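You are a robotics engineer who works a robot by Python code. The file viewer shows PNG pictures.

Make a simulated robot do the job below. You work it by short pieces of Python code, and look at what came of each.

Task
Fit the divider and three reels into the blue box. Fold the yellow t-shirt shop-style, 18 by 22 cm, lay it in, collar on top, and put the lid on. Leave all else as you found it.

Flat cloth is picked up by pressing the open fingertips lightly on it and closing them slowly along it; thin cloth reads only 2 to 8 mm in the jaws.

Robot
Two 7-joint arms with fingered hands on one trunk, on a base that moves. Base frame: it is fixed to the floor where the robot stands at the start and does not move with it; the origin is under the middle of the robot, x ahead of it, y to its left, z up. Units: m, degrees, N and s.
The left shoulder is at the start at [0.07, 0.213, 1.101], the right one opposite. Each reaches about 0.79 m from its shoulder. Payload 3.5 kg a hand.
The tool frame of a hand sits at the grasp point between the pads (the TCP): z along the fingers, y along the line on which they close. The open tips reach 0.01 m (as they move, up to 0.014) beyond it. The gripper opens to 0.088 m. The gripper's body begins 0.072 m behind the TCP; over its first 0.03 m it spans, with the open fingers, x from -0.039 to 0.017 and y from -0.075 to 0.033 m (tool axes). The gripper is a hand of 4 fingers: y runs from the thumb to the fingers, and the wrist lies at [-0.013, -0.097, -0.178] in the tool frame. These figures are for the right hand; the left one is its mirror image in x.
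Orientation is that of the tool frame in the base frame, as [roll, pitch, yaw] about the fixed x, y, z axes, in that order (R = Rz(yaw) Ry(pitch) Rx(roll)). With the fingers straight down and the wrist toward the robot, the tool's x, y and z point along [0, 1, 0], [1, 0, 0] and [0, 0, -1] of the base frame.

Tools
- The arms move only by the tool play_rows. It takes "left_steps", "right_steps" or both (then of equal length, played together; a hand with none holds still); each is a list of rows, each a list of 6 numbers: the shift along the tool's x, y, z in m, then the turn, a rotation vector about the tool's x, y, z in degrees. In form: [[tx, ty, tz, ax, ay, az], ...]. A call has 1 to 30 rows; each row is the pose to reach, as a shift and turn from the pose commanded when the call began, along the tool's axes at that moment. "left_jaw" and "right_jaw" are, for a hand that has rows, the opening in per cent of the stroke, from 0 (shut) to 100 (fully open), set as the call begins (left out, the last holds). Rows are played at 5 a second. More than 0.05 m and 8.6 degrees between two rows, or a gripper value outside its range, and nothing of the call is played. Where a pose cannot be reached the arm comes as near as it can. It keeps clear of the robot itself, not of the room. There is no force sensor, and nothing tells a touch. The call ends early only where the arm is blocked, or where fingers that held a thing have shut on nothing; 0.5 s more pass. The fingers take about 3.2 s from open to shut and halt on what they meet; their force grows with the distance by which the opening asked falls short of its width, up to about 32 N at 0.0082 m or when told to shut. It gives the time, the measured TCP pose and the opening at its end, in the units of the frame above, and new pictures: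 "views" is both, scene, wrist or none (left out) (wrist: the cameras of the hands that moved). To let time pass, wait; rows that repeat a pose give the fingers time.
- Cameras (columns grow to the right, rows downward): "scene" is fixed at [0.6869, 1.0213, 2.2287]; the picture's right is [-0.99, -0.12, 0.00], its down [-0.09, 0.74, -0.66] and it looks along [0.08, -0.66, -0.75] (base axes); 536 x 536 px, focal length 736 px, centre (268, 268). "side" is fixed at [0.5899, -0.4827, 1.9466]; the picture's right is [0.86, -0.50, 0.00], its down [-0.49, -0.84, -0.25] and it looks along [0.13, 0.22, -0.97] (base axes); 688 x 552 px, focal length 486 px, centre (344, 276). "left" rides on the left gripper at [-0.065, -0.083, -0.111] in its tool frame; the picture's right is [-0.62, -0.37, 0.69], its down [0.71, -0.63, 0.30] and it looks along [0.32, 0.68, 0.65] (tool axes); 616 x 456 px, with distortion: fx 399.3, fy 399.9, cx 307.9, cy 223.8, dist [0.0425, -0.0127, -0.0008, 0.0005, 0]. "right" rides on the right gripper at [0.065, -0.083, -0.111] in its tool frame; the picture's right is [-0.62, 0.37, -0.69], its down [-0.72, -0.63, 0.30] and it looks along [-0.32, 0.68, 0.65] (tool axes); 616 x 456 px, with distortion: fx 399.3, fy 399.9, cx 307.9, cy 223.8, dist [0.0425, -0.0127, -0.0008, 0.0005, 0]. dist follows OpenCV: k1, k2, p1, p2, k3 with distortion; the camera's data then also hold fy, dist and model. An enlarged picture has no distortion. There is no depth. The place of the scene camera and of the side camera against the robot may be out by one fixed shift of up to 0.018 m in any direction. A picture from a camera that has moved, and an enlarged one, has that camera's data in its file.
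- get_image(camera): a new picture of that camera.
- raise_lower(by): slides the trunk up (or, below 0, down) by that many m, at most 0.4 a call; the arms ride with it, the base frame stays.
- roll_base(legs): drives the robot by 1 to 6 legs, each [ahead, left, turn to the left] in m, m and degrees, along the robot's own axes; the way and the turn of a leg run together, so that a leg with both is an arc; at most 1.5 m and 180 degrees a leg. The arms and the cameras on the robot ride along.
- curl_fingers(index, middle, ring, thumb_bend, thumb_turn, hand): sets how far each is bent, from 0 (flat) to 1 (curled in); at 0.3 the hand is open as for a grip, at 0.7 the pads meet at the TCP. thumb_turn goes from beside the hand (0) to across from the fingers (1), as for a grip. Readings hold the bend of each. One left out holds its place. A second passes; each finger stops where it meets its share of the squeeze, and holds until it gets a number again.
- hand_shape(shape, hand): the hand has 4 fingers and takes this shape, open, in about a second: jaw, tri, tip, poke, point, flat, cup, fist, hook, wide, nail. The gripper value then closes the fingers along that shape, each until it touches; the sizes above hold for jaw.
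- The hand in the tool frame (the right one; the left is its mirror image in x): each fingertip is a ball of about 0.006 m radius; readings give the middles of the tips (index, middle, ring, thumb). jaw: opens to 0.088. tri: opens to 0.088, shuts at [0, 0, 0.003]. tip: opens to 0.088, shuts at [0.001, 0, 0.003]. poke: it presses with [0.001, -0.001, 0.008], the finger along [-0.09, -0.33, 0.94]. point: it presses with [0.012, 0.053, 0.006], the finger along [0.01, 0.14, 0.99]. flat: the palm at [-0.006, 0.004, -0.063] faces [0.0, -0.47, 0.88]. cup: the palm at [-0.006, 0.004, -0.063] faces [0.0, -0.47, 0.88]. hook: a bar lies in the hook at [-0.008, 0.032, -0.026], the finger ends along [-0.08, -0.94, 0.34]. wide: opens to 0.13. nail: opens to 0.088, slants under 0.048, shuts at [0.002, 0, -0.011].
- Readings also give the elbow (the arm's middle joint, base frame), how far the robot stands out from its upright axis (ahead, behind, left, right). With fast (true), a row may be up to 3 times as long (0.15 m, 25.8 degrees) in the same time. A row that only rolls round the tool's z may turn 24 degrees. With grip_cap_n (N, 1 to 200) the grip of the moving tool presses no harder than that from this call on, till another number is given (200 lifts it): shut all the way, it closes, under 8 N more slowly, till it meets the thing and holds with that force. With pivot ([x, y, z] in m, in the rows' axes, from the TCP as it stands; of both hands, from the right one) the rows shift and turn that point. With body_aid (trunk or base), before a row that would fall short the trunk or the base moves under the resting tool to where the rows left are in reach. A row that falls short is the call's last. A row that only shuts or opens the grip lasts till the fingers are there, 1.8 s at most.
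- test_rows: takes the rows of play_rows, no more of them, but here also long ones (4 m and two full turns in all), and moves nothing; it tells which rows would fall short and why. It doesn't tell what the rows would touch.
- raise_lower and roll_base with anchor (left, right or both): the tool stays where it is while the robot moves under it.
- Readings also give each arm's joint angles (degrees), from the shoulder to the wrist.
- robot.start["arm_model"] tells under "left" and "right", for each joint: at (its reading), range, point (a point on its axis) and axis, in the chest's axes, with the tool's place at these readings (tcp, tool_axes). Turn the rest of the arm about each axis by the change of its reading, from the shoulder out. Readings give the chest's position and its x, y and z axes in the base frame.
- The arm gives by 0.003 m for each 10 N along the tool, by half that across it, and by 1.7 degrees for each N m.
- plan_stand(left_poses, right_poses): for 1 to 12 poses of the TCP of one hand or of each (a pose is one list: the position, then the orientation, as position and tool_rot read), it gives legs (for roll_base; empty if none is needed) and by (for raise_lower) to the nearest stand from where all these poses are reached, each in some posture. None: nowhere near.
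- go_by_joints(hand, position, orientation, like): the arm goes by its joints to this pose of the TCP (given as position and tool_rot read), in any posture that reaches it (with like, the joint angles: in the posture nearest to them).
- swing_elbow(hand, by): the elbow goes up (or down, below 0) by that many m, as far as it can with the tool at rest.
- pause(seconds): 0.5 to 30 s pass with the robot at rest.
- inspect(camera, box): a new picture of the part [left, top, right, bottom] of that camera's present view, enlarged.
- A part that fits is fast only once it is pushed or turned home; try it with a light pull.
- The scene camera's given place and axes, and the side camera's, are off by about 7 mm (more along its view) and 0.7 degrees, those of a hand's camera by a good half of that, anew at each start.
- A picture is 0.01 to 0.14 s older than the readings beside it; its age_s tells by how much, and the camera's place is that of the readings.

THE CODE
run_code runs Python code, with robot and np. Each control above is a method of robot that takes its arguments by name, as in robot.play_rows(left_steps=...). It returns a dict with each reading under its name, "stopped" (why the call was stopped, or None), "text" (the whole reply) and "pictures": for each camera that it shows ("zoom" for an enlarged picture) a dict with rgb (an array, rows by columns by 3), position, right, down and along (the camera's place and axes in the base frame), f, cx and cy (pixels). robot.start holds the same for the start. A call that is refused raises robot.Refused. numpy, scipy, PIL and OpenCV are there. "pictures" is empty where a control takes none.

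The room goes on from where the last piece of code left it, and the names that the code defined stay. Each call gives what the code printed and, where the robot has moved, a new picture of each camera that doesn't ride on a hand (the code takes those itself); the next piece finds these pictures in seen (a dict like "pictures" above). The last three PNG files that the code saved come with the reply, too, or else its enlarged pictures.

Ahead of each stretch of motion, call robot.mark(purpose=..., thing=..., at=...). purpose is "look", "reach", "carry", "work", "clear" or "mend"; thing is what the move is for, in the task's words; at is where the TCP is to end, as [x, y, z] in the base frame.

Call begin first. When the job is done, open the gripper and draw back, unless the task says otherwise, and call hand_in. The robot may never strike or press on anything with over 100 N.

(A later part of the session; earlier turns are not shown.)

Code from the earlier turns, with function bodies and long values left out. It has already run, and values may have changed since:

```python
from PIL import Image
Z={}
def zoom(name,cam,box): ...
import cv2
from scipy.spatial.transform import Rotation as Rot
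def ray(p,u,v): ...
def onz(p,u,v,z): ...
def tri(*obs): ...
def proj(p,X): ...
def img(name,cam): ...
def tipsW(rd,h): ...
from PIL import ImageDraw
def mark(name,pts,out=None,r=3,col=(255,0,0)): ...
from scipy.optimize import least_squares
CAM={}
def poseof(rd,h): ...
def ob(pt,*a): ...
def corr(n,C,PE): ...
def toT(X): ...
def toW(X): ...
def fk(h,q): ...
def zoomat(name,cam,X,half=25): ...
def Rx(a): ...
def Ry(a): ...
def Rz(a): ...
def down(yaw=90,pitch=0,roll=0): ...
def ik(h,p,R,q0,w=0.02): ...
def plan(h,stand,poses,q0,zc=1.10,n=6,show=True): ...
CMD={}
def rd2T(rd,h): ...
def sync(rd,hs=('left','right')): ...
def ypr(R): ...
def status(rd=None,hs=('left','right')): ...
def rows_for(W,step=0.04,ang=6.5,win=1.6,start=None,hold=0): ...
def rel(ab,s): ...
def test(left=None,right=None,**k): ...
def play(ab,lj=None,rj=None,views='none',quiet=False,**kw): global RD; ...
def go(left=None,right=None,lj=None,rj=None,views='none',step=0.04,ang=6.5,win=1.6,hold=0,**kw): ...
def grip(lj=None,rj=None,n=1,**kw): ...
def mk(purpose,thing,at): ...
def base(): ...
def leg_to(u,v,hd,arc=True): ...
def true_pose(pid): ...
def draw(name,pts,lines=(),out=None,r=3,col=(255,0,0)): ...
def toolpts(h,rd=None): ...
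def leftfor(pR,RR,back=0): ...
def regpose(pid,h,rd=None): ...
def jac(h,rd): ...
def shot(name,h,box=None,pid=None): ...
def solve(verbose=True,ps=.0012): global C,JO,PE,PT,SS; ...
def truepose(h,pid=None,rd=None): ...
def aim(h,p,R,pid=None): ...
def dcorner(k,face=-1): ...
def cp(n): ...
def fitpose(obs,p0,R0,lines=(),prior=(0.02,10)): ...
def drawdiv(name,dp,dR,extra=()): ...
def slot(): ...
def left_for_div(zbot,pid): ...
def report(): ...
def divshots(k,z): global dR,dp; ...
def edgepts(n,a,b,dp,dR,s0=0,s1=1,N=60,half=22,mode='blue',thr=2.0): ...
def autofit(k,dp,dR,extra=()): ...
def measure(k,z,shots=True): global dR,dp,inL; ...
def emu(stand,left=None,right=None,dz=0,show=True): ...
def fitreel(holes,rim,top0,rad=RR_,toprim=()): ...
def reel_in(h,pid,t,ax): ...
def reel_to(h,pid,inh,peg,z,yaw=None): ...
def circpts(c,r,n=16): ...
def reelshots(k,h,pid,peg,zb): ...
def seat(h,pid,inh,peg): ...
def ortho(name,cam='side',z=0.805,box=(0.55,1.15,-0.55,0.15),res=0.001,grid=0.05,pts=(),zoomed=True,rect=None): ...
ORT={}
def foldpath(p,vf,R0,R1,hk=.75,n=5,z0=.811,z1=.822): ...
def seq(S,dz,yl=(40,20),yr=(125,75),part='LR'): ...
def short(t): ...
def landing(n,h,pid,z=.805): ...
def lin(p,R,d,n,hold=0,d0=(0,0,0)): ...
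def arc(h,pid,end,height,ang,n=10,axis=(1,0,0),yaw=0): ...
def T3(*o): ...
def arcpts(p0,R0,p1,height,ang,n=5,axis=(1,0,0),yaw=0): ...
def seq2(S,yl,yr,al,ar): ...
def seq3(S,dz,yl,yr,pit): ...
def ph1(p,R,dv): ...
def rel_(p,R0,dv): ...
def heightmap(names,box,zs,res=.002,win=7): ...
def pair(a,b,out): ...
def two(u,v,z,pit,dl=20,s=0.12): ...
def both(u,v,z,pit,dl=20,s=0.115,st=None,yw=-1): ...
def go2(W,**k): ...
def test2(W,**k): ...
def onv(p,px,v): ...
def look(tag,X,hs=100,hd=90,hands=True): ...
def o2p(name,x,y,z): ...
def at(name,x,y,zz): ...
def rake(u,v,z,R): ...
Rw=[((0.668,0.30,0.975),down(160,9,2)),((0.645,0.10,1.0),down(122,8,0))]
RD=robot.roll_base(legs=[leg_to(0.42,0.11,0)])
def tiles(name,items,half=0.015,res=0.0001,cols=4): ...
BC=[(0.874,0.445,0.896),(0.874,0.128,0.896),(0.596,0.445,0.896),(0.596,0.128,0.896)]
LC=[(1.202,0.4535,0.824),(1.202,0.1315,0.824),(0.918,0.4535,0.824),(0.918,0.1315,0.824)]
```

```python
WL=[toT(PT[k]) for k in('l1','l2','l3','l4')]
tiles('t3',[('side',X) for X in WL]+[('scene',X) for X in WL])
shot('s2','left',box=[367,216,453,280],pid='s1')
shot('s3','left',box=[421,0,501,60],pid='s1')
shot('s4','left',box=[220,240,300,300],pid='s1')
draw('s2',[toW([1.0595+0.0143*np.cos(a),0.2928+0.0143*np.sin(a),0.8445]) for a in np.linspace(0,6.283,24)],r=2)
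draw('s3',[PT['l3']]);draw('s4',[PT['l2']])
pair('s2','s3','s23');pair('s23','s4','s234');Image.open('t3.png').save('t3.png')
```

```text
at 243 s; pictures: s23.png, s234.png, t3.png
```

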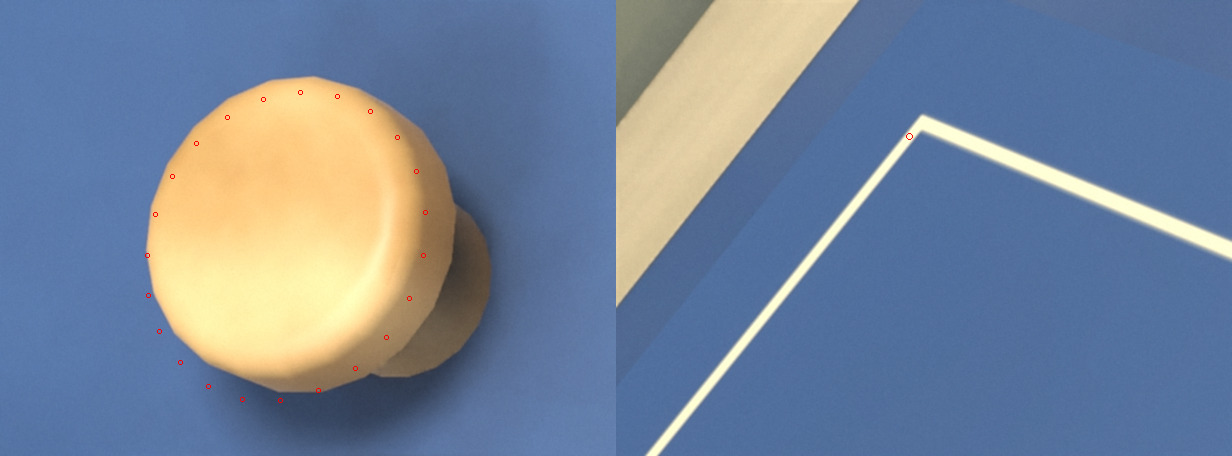

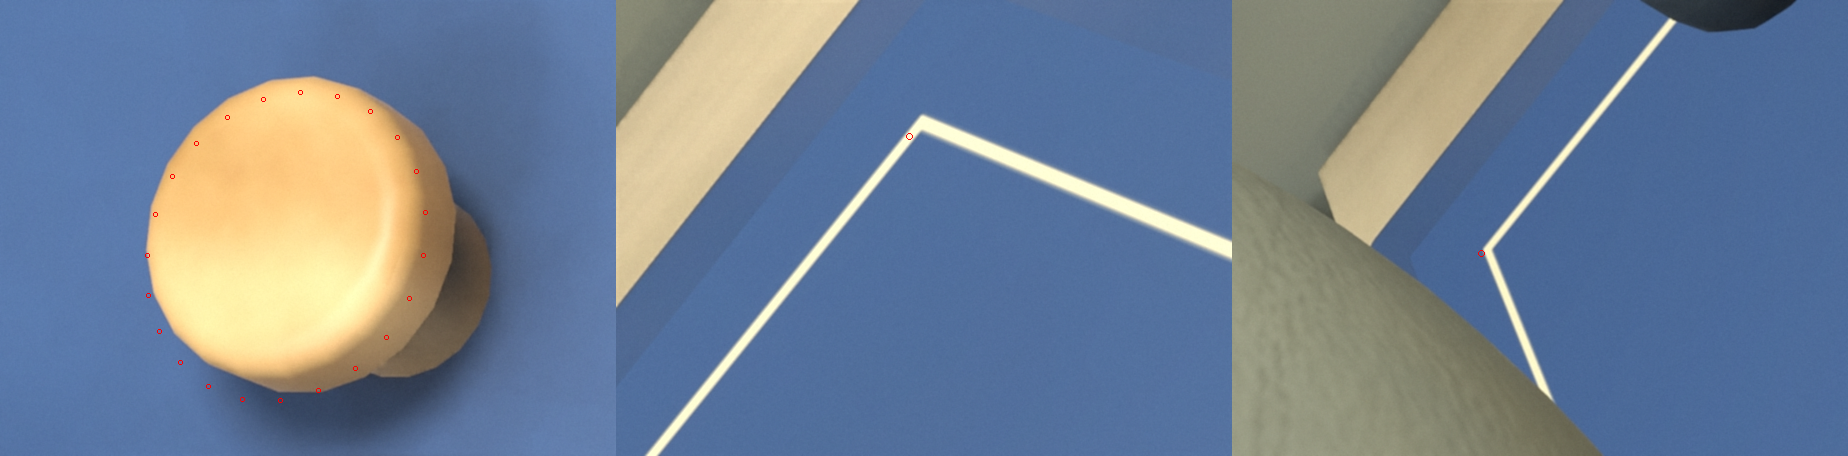

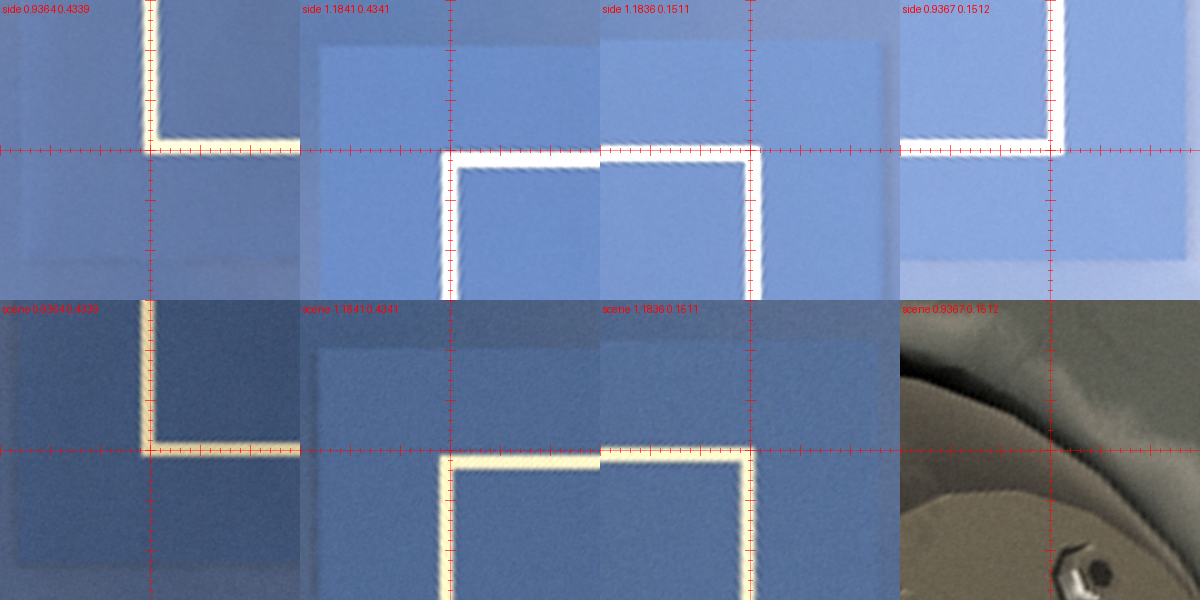

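```python
mk('reach','lid',(1.059,0.293,0.835))
pk,Rg=aim('left',(1.0588,0.2922,0.8355),down(90,0,0));print(pk,ypr(Rg))
L=[(pk+[-0.012,0,0.065],Rg),(pk+[0,0,0.03],Rg,0.025),(pk,Rg,0.015)]
test(left=L,win=1.2)
go(left=L,lj=52,win=1.2)
tp,tR=truepose('left');print(tp.round(4),ypr(tR),np.round([tp+tR@np.array(x) for x in RD['left_fingertips']],4))
shot('s5','left');zoomat('s6','side',toW([1.0595,0.2928,0.845]),half=30);zoomat('s7','scene',toW([1.0595,0.2928,0.845]),half=35)
draw('s5',[toW([1.0595+0.0143*np.cos(a),0.2928+0.0143*np.sin(a),0.8445]) for a in np.linspace(0,6.283,24)],r=2)
pair('s6','s7','s67');Image.open('s5.png').save('s5.png')
```

```text
[1.0589 0.2905 0.8397] [89.6  0.   0.7]
7 rows; every row is in reach
left fingertips at the last pose, as now bent (base frame): [[1.142, -0.006, 0.838], [1.148, 0.007, 0.836], [1.098, 0.035, 0.886], [1.049, 0.025, 0.839]]
t 244.7 stopped None base T [0.4153 0.1139] 0.37 chest z 1.2313
  left [1.0591 0.2902 0.8398] [89.4  0.1  0.8] w 0.0454 err [ 0.2 -0.3  0.1] [-0.1 -0.1 -0.3] elbow [0.75 0.43 1.18] q [ 81.  26.  69.  64.  34.  19. -54.]
[1.0575 0.2917 0.8352] [89.7 -0.   0. ] [[1.0861 0.2847 0.8325]
 [1.0865 0.2994 0.8324]
 [1.0516 0.3127 0.8828]
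 [1.0289 0.2915 0.8327]]
at 245 s; pictures: scene, side, s7.png, s67.png, s5.png
```

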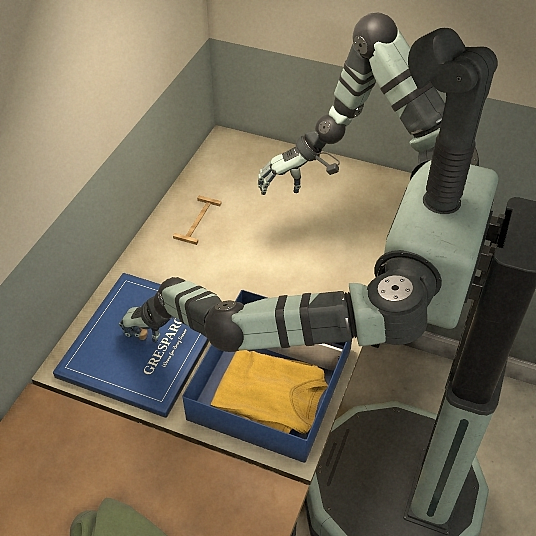

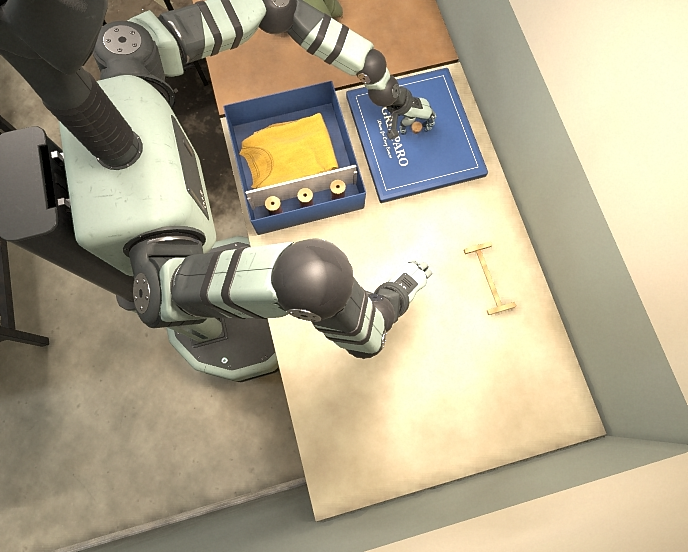

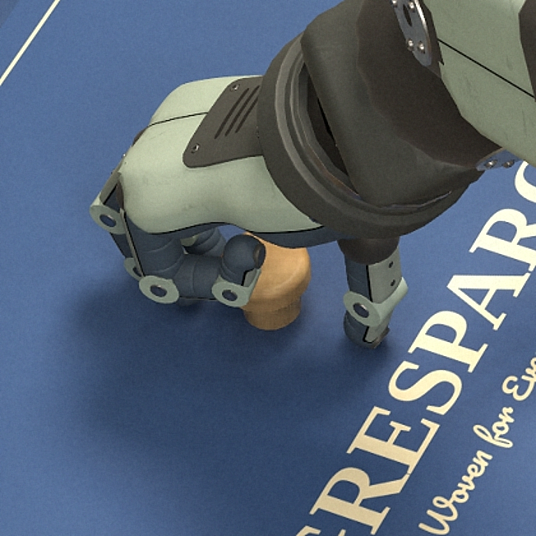

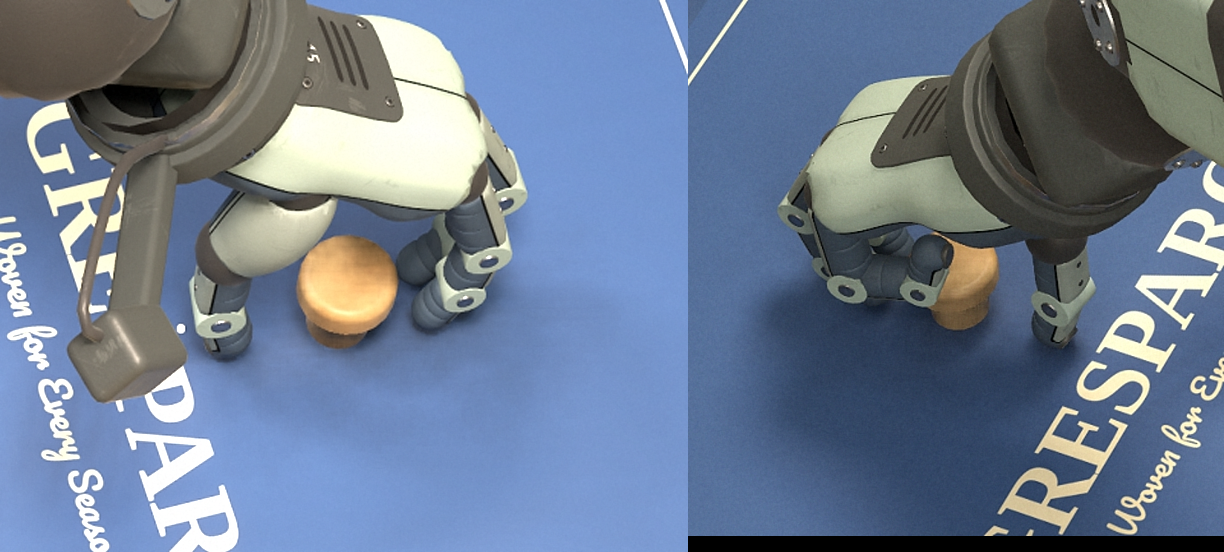

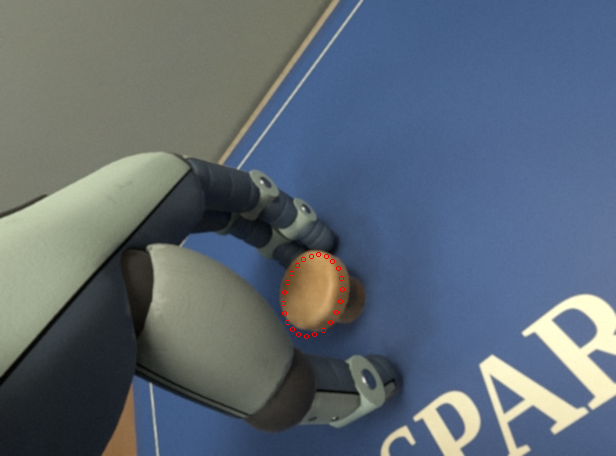

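```python
pk=CMD['left'][0]+[0.0025,0.0008,0]
play({'left':[(pk,Rg)]*7},lj=0,grip_cap_n=25)
print(RD['left_fingertips'])
zoomat('s8','side',toW([1.0595,0.2928,0.845]),half=30);shot('s9','left')
tiles('t4',[('side',X) for X in WL]);pair('s8','s9','s89');Image.open('t4.png').save('t4.png')
```

```text
t 246.6 stopped None base T [0.4153 0.1139] 0.37 chest z 1.2313
  left [1.0616 0.2915 0.8397] [89.4  0.3  0.8] w 0.0149 err [ 0.2  0.2 -0. ] [-0.1 -0.3 -0.3] elbow [0.76 0.43 1.18] q [ 81.  25.  68.  63.  33.  19. -54.]
[[-0.0081, 0.0129, 0.0031], [0.0098, 0.0095, 0.0019], [0.0207, -0.0058, -0.0489], [-0.0015, -0.0106, 0.0012]]
at 247 s; pictures: scene, side, t4_3.png, s89.png, t4.png
```

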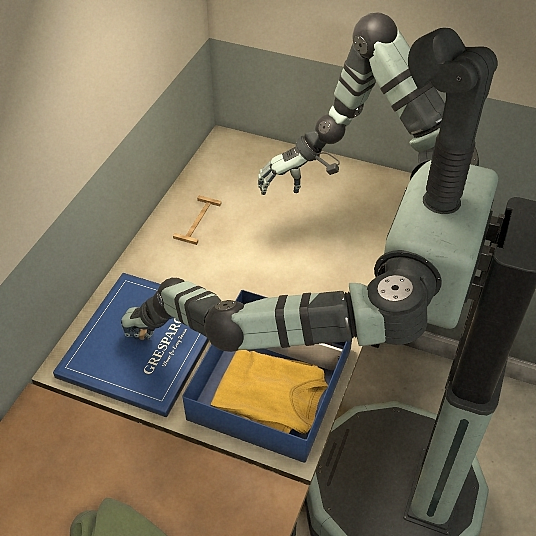

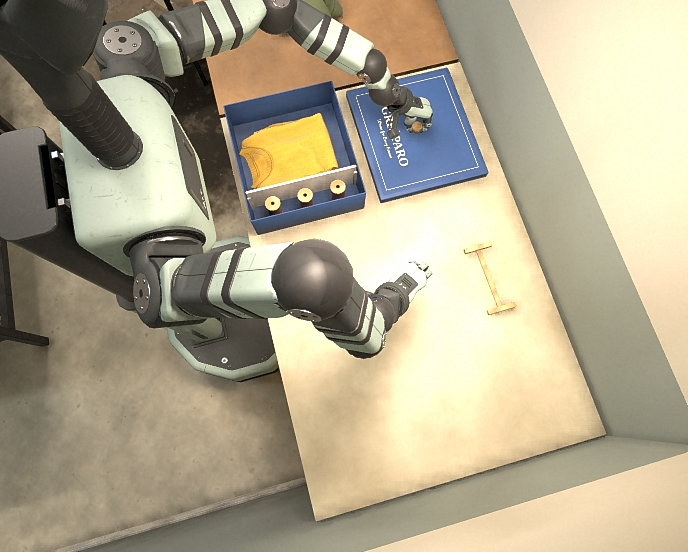

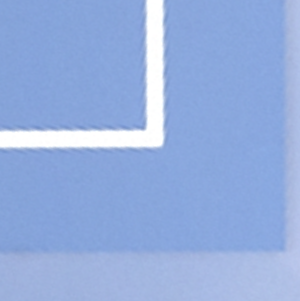

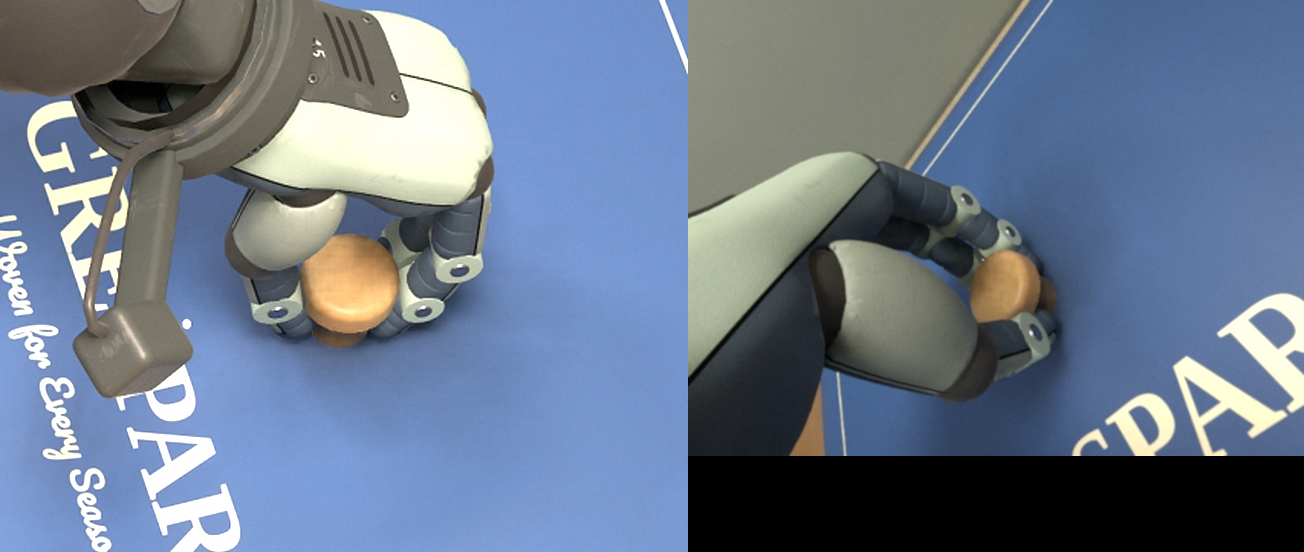

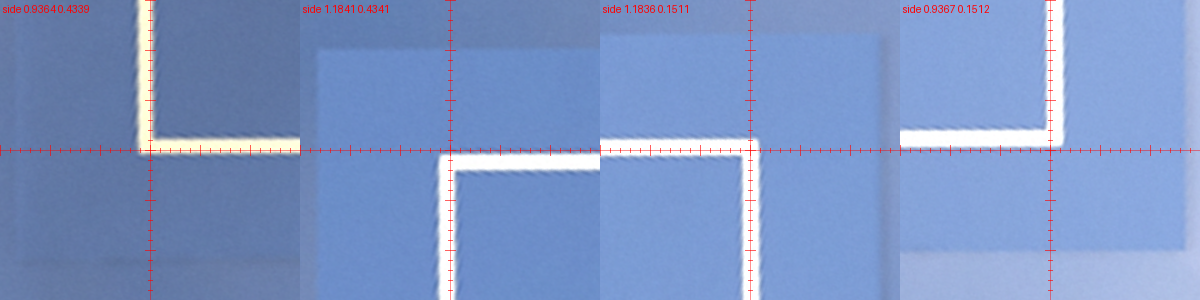

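```python
from scipy.ndimage import map_coordinates
HU,HV=0.1232,0.1416
def projN(p,X):
    X=toW(X)-p['position'];zz=X@p['along'];return np.stack([p['cx']+p['f']*(X@p['right'])/zz,p['cy']+p.get('fy',p['f'])*(X@p['down'])/zz],-1)
def lidfit(tag,p0,R0,reach=(14,4),new=True,show=True):
    cs=np.array([[-HU,HV,0],[HU,HV,0],[HU,-HV,0],[-HU,-HV,0]]);names=[]
    for cam in('side','scene'):
        n=tag+cam;names.append(n)
        if new:
            c=projN(cp(cam+'0'),p0+cs@R0.T);b=[c[:,0].min()-14,c[:,1].min()-14,c[:,0].max()+14,c[:,1].max()+14]
            Z[n]=robot.inspect(camera=cam,box=[int(max(0,x)) for x in b])['pictures']['zoom'];CAM[n]=(cam,None)
    P={n:cp(n) for n in names};G={n:cv2.GaussianBlur(P[n]['rgb'][...,0].astype('float32'),(0,0),0.7) for n in names}
    p,R=np.array(p0,float),R0
    for rr in reach:
        O=[]
        for n in names:
            for i in range(4):
                a,b=cs[i],cs[(i+1)%4]
                for s in np.linspace(.06,.94,30):
                    q=a+(b-a)*s;x=projN(P[n],p+R@q);d=projN(P[n],p+R@(q+(b-a)*.01))-x;d/=np.linalg.norm(d);nn=np.array([-d[1],d[0]])
                    ts=np.arange(-rr-5,rr+5.01,.25);pr=np.mean([map_coordinates(G[n],[x[1]+nn[1]*ts+d[1]*k-.5,x[0]+nn[0]*ts+d[0]*k-.5],order=1,mode='nearest') for k in(-2,-1,0,1,2)],0)
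                    rid=pr[20:-20]-np.maximum(pr[:-40],pr[40:]);j=rid.argmax()
                    if rid[j]<30: continue
                    X0=x+nn*ts[j+20];ok=True
                    for sg in(-6,6):
                        y=np.clip((X0+nn*sg).astype(int),0,np.array(G[n].shape[::-1])-1);c=P[n]['rgb'][y[1],y[0]].astype(int);ok&=c[2]>c[0]+15
                    if not ok: continue
                    w=np.clip(pr[j:j+41]-max(pr[j],pr[j+40])-rid[j]*.25,0,None);O.append((n,q,x+nn*(w@ts[j:j+41]/w.sum()),nn,i))
        def f(x):
            Rr=Rot.from_rotvec(x[3:]).as_matrix()@R;return np.array([(projN(P[n],p+x[:3]+Rr@q)-m)@nn for n,q,m,nn,_ in O])
        s=least_squares(f,np.zeros(6),x_scale=.01,loss='cauchy',f_scale=.5);p=p+s.x[:3];R=Rot.from_rotvec(s.x[3:]).as_matrix()@R
    e=np.degrees(Rot.from_matrix(R).as_rotvec())
    if show: print('lid',p.round(4),'rot u,v,z',e.round(2),'n',{n:[sum(1 for o in O if o[0]==n and o[4]==i) for i in range(4)] for n in names},'med res %.2f'%np.median(abs(s.fun)))
    return p,R
lp0,lR0=lidfit('u0',np.array([1.060,0.2927,0.8243]),np.eye(3))
mk('carry','lid',(0.735,0.286,0.915))
go(left=[(pk+[0,0,0.012],Rg,0.008),(pk+[0,0,0.04],Rg,0.02)],win=1.0)
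lp,lR=lidfit('u1',lp0+[0,0,0.04],lR0,reach=(25,8,4))
shot('u2','left');Image.fromarray(Z['u1side']['rgb']).save('a.png');Image.fromarray(Z['u1scene']['rgb']).save('b.png');pair('a','b','u1')
```

```text
lid [1.0602 0.2923 0.8248] rot u,v,z [0.04 0.29 0.25] n {'u0side': [17, 30, 30, 30], 'u0scene': [30, 30, 10, 22]} med res 0.07
t 247.9 stopped None base T [0.4153 0.1139] 0.37 chest z 1.2313
  left [1.0613 0.2916 0.8796] [89.6  0.1  0.8] w 0.0106 err [-0.2  0.3 -0.1] [-0.1 -0.1 -0.1] elbow [0.76 0.44 1.2 ] q [ 86.  28.  70.  69.  39.  19. -52.]
lid [1.0635 0.2907 0.8643] rot u,v,z [  6.13   1.99 -19.76] n {'u1side': [9, 26, 13, 21], 'u1scene': [0, 30, 0, 0]} med res 0.30
at 248 s; pictures: scene, side, a.png, b.png, u1.png
```

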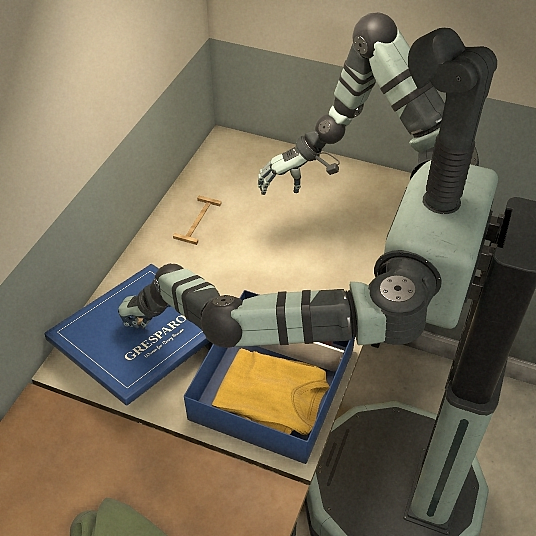

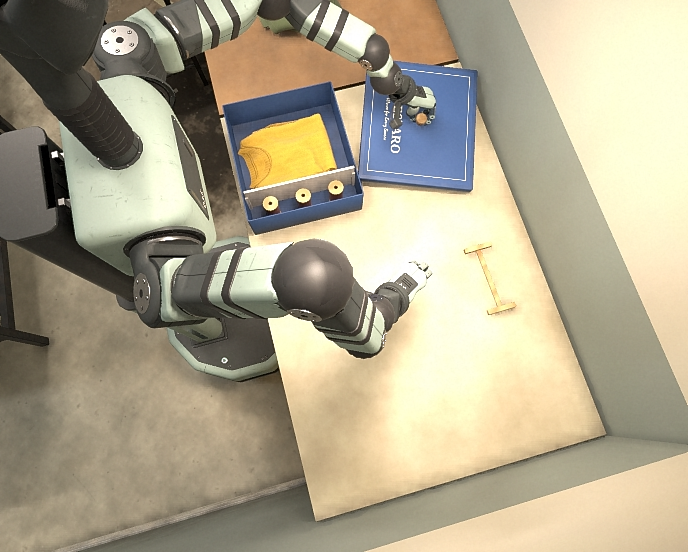

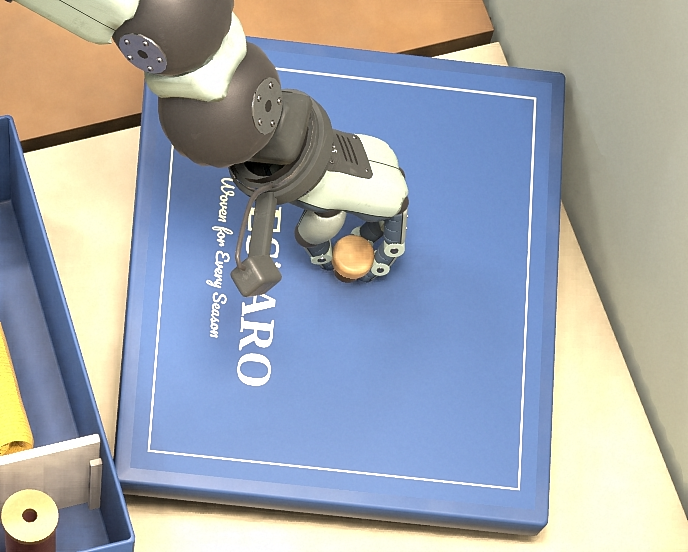

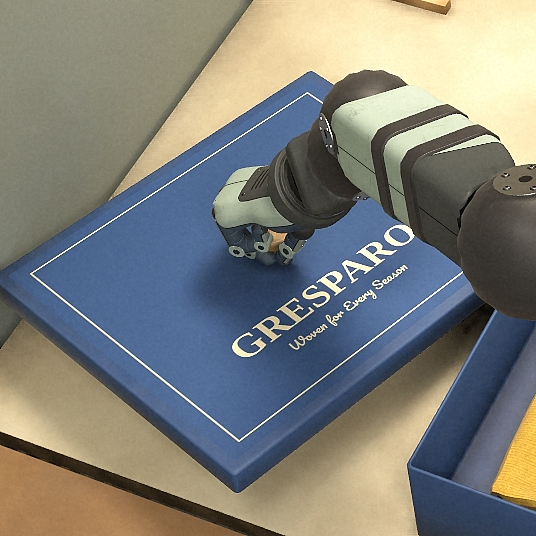

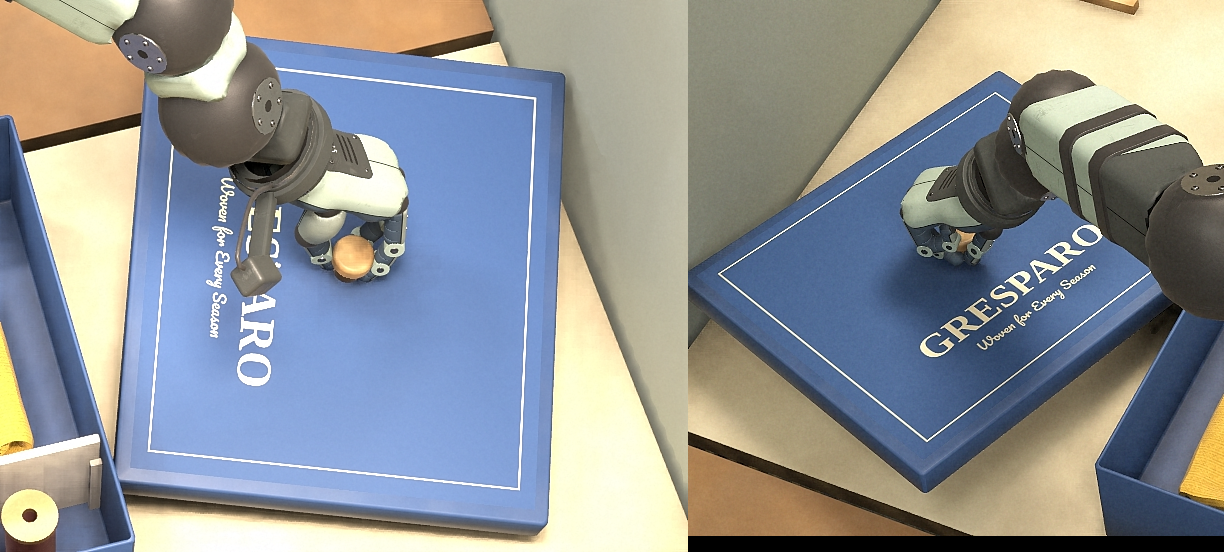

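```python
print(RD['left_fingertips'],RD['left_bend'])
tp,tR=truepose('left');print('knob foot in tool',(tR.T@(lp-tp)).round(4),'axis',(tR.T@lR[:,2]).round(3))
zoomat('u3','side',toW([1.0615,0.2928,0.885]),half=22);shot('u4','left',box=[220,190,420,380],pid='u2');pair('u3','u4','u34')
tiles('t5',[('side',X) for X in BC]+[('scene',X) for X in BC]);pair('u3','u4','u34');Image.open('t5.png').save('t5.png')
```

```text
[[-0.01, 0.0147, 0.0031], [0.0082, 0.0022, 0.0007], [0.0212, -0.0037, -0.0547], [0.0009, -0.0073, -0.0005]] [0.61, 0.72, 1.0, 0.65, 1.0]
knob foot in tool [-0.0026  0.0035  0.0106] axis [-0.111  0.016 -0.994]
at 248 s; pictures: t5_7.png, u34.png, t5.png
```

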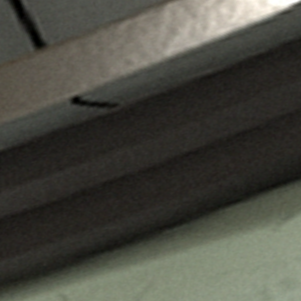

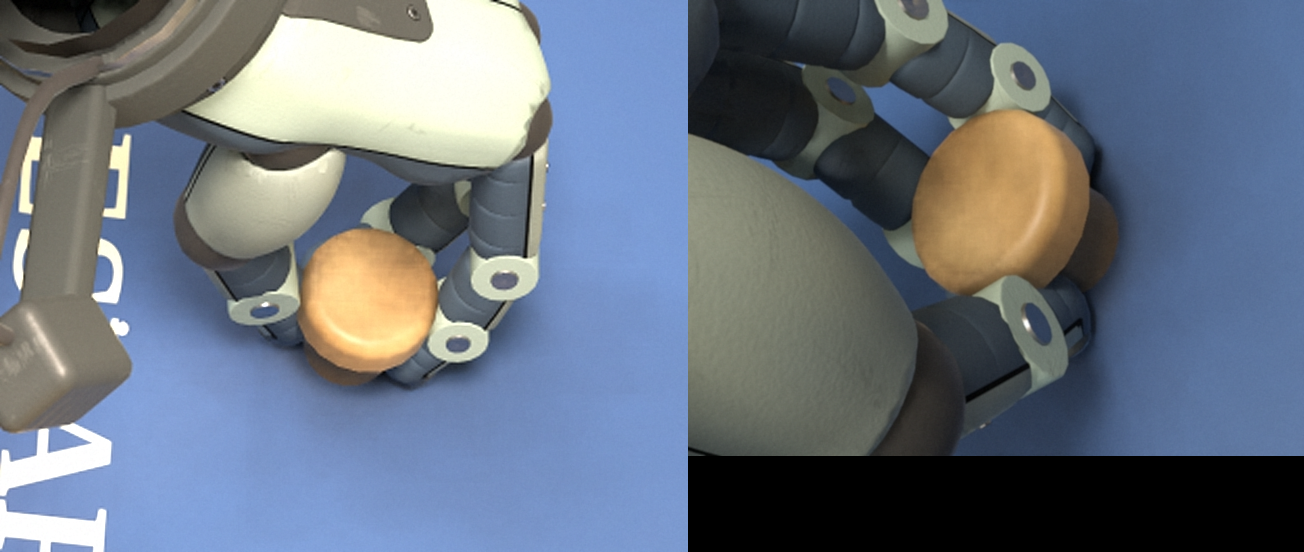

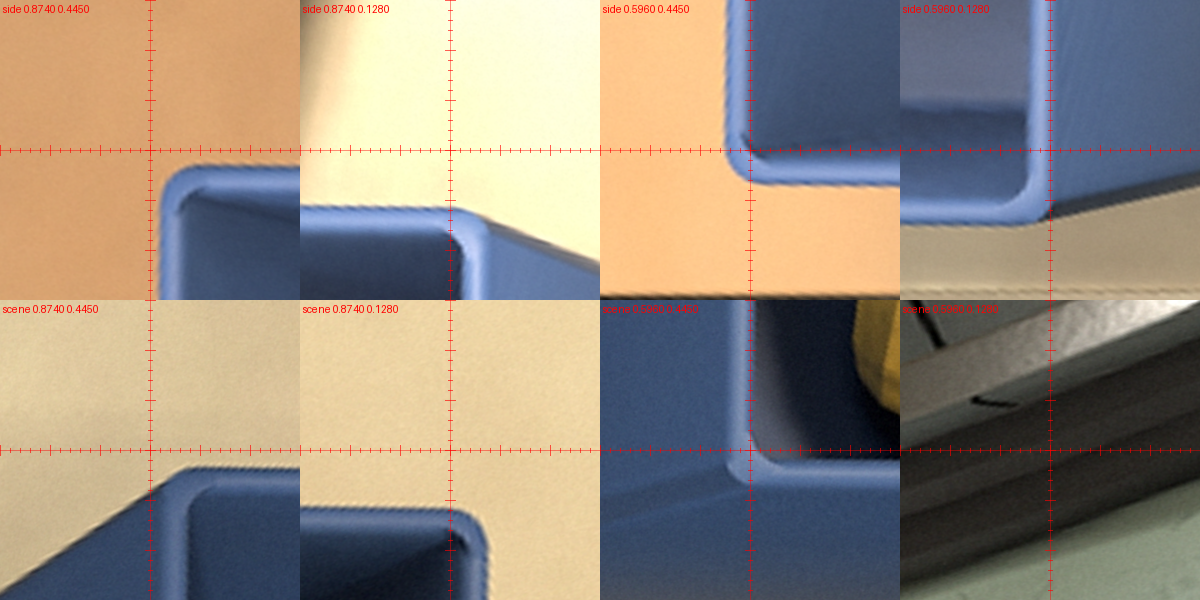

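```python
def lidmove(lp,lR,tp_,tR_):
    "commanded left pose that brings the lid from (lp,lR) to (tp_,tR_)"
    M=tR_@lR.T;p,R=CMD['left'];t=truepose('left')[0];return p+(np.array(tp_)+M@(t-lp)-t),M@R
lp,lR=lidfit('u1',lp,lR,reach=(14,4))
mk('mend','lid',(1.06,0.292,0.84))
w=lidmove(lp,lR,(1.061,0.2915,0.836),Rz(-10));print(w[0],ypr(w[1]))
test(left=[w+(0.008,)],ang=3,win=1.0)
go(left=[w+(0.008,)],ang=3,win=1.0,grip_cap_n=12)
print(RD['left_fingertips'])
lp,lR=lidfit('u5',np.array([1.061,0.2915,0.836]),Rz(-10),reach=(25,14,4))
shot('u6','left');Image.fromarray(Z['u5side']['rgb']).save('a.png');Image.fromarray(Z['u5scene']['rgb']).save('b.png');pair('a','b','u5')
```

```text
lid [1.0632 0.2896 0.866 ] rot u,v,z [  5.81   2.94 -19.85] n {'u1side': [22, 30, 30, 23], 'u1scene': [30, 30, 1, 25]} med res 0.06
[1.0582 0.2934 0.8492] [99.4  2.   6.9]
5 rows; every row is in reach
left fingertips at the last pose, as now bent (base frame): [[1.112, 0.004, 0.849], [1.102, 0.024, 0.849], [1.095, 0.044, 0.902], [1.091, 0.018, 0.849]]
t 249.4 stopped None base T [0.4153 0.1139] 0.37 chest z 1.2313
  left [1.058  0.2936 0.8492] [99.3  1.8  6.7] w 0.0117 err [-0.2  0.2 -0. ] [ 0.2  0.2 -0.1] elbow [0.75 0.44 1.18] q [ 81.  29.  71.  69.  34.  25. -44.]
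[[-0.0097, 0.0158, 0.0031], [0.0076, 0.0042, 0.0009], [0.0212, -0.0037, -0.0547], [-0.0009, -0.008, 0.0001]]
lid [1.0606 0.2917 0.8354] rot u,v,z [1.14 0.21 1.99] n {'u5side': [17, 30, 30, 30], 'u5scene': [30, 30, 13, 19]} med res 0.06
at 249 s; pictures: scene, side, a.png, b.png, u5.png
```

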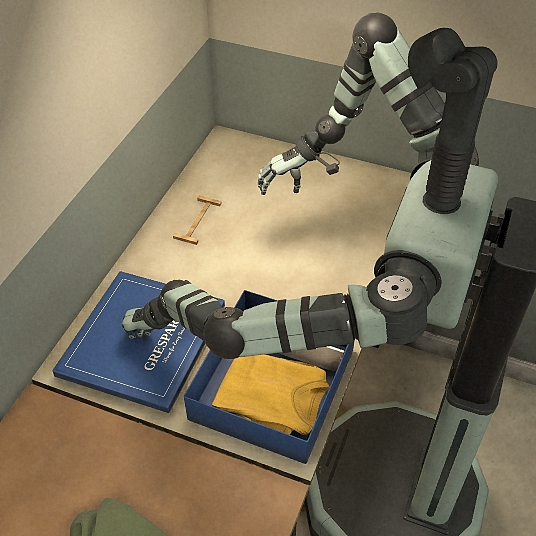

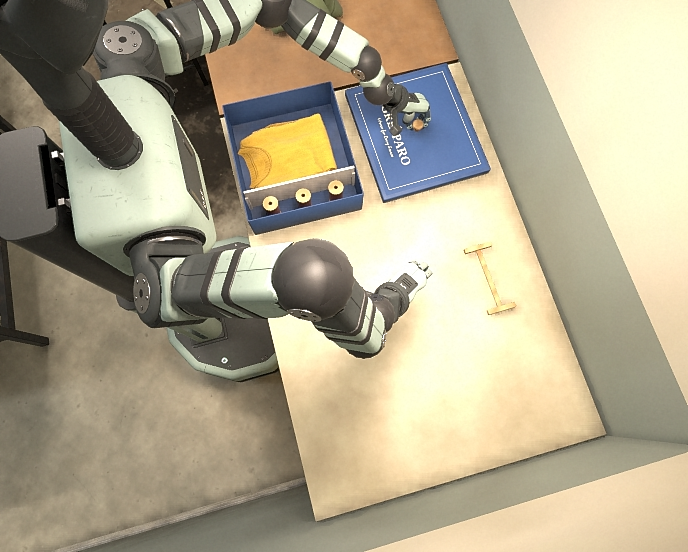

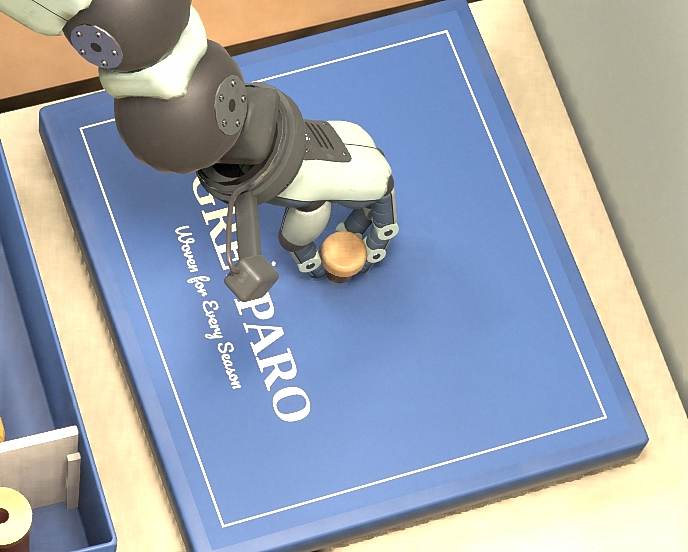

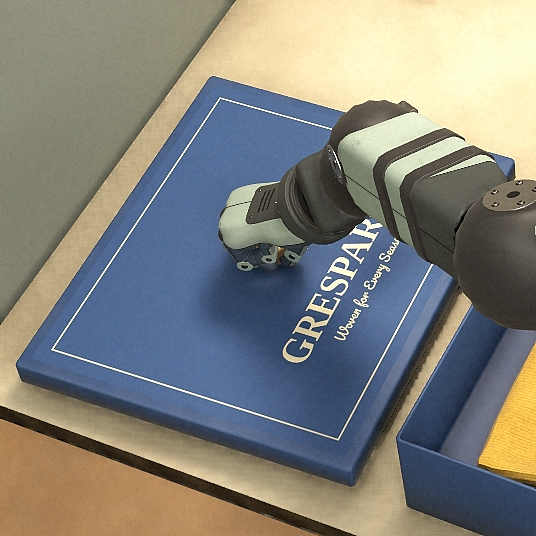

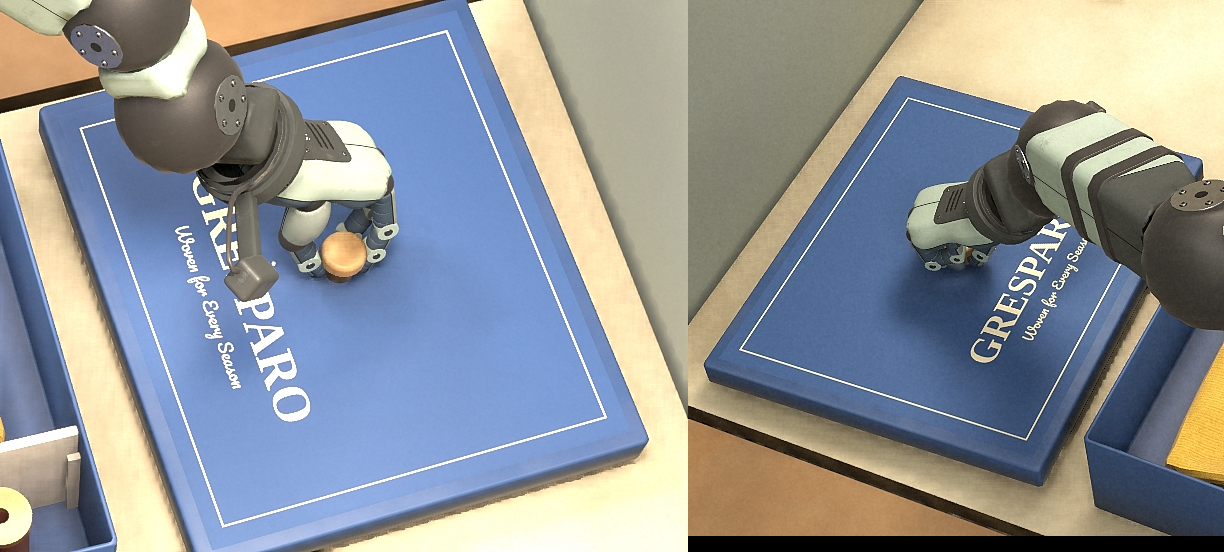

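```python
lp,lR=lidfit('u7',lp,lR,reach=(14,4))
def inhand(lp,lR):
    tp,tR=truepose('left');return (tR.T@(lp-tp)).round(4),np.degrees(Rot.from_matrix(down(90,0,0)@tR.T@lR).as_rotvec()).round(2)
print(inhand(lp,lR))
mk('carry','lid',(0.727,0.286,0.915))
w1=lidmove(lp,lR,(1.060,0.291,0.86),Rz(0.5));w2=lidmove(lp,lR,(1.055,0.289,0.95),Rz(-0.8))
go(left=[w1+(0.012,),w2+(0.022,)],win=1.6)
print(RD['left_fingertips'])
lp,lR=lidfit('u8',np.array([1.055,0.289,0.95]),Rz(-0.8),reach=(25,14,4));print(inhand(lp,lR))
lp,lR=lidfit('u9',lp,lR,reach=(14,4));print(inhand(lp,lR))
```

```text
lid [1.0606 0.2917 0.8355] rot u,v,z [1.15 0.21 2.  ] n {'u7side': [17, 30, 30, 30], 'u7scene': [30, 30, 13, 19]} med res 0.04
(array([-0.0032,  0.0033,  0.0094]), array([ 6.93,  2.3 , -7.74]))
t 251.5 stopped None base T [0.4153 0.1139] 0.37 chest z 1.2307
  left [1.0522 0.2913 0.9638] [96.8  1.8  8. ] w 0.0118 err [-0.6  0.2  0.2] [0.1 0.2 0.2] elbow [0.74 0.47 1.24] q [ 94.  35.  76.  82.  49.  22. -39.]
[[-0.0097, 0.0158, 0.0031], [0.0076, 0.0042, 0.0009], [0.0212, -0.0037, -0.0547], [-0.0009, -0.0092, 0.0013]]
lid [1.0564 0.2888 0.9501] rot u,v,z [-1.23 -0.21  0.64] n {'u8side': [14, 30, 30, 30], 'u8scene': [30, 30, 11, 16]} med res 0.04
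(array([-0.0035,  0.0037,  0.0095]), array([ 5.89,  2.06, -6.65]))
lid [1.0563 0.2888 0.9502] rot u,v,z [-1.23 -0.21  0.64] n {'u9side': [14, 30, 30, 30], 'u9scene': [30, 30, 11, 16]} med res 0.04
(array([-0.0036,  0.0037,  0.0094]), array([ 5.89,  2.07, -6.65]))
at 251 s; pictures: scene, side, 678_zoom.png, 679_zoom.png, 680_zoom.png
```

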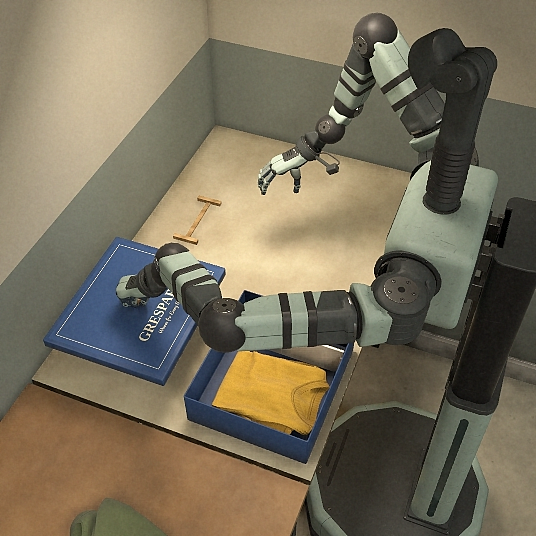

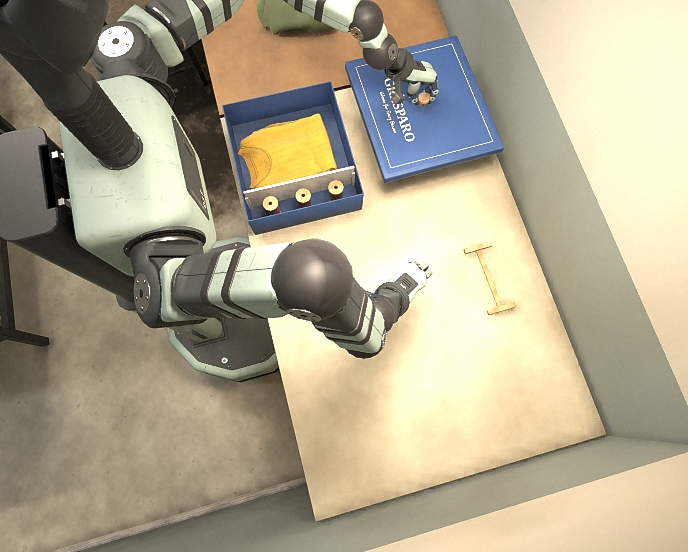

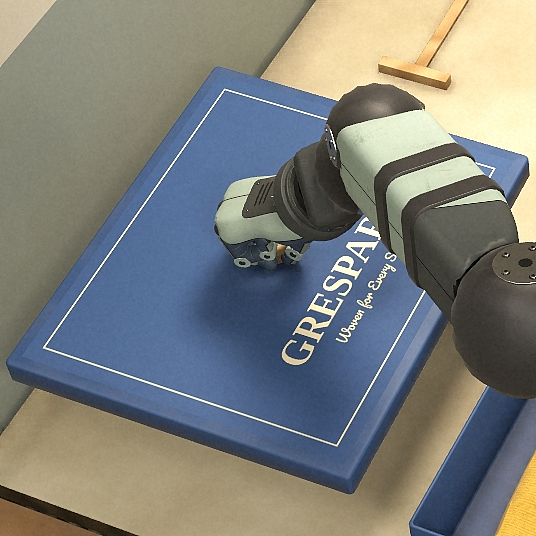

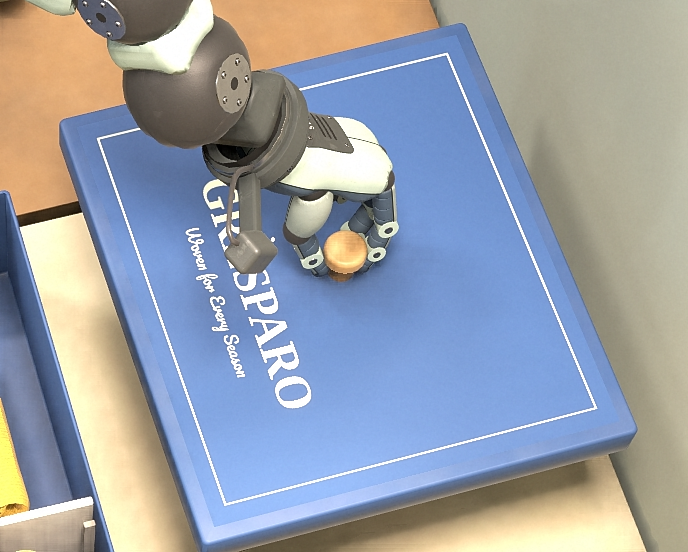

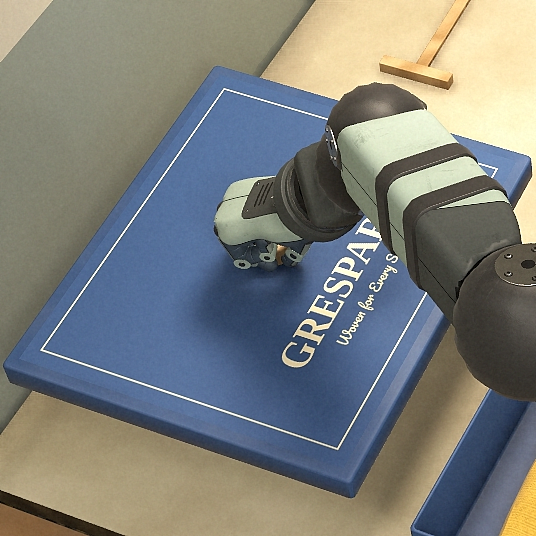

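```python
BX=np.array([0.7304,0.2859,0.896]);BR=Rz(-0.75)
BC2=[tuple(BX+BR@np.array([a*0.14,b*0.16,0])) for a,b in((1,1),(1,-1),(-1,1),(-1,-1))]
tiles('t6',[('side',X) for X in BC2]+[('scene',X) for X in BC2])
mk('carry','lid',(0.727,0.286,0.935))
b0=base();RD=robot.roll_base(legs=[leg_to(0.225,0.11,0)]);sync(RD);print(RD['stopped']);status();b1=base()
M=Rz(b1[2]-b0[2]);g=np.array([b1[0],b1[1],0])+M@(lp-[b0[0],b0[1],0])
lp,lR=lidfit('v0',g,M@lR,reach=(25,14,4));print(inhand(lp,lR),RD['left_fingertips'])
Image.open('t6.png').save('t6.png')
```

```text
None
t 253.6 stopped None base T [0.2252 0.1071] -0.13 chest z 1.2307
  left [0.8632 0.2834 0.9645] [96.3  1.9  8. ] w 0.0117 err [0. 0. 0.] [0. 0. 0.] elbow [0.55 0.47 1.24] q [ 94.  35.  76.  81.  48.  22. -39.]
  right [ 0.6852 -0.1342  0.9996] [121.8   8.1   0.1] w 0.0716 err [0. 0. 0.] [0. 0. 0.] elbow [ 0.5  -0.19  1.43] q [140.  15. -24. 125. -43.  12. -59.]
lid [0.8664 0.2808 0.9511] rot u,v,z [-1.7  -0.45  1.04] n {'v0side': [17, 30, 30, 30], 'v0scene': [30, 30, 17, 19]} med res 0.03
(array([-0.0036,  0.0028,  0.0091]), array([ 5.41,  1.9 , -5.76])) [[-0.0097, 0.0158, 0.0031], [0.0076, 0.0042, 0.0009], [0.0212, -0.0037, -0.0547], [-0.0009, -0.0092, 0.0013]]
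at 254 s; pictures: scene, side, t6_7_raw.png, t6_7.png, t6.png
```

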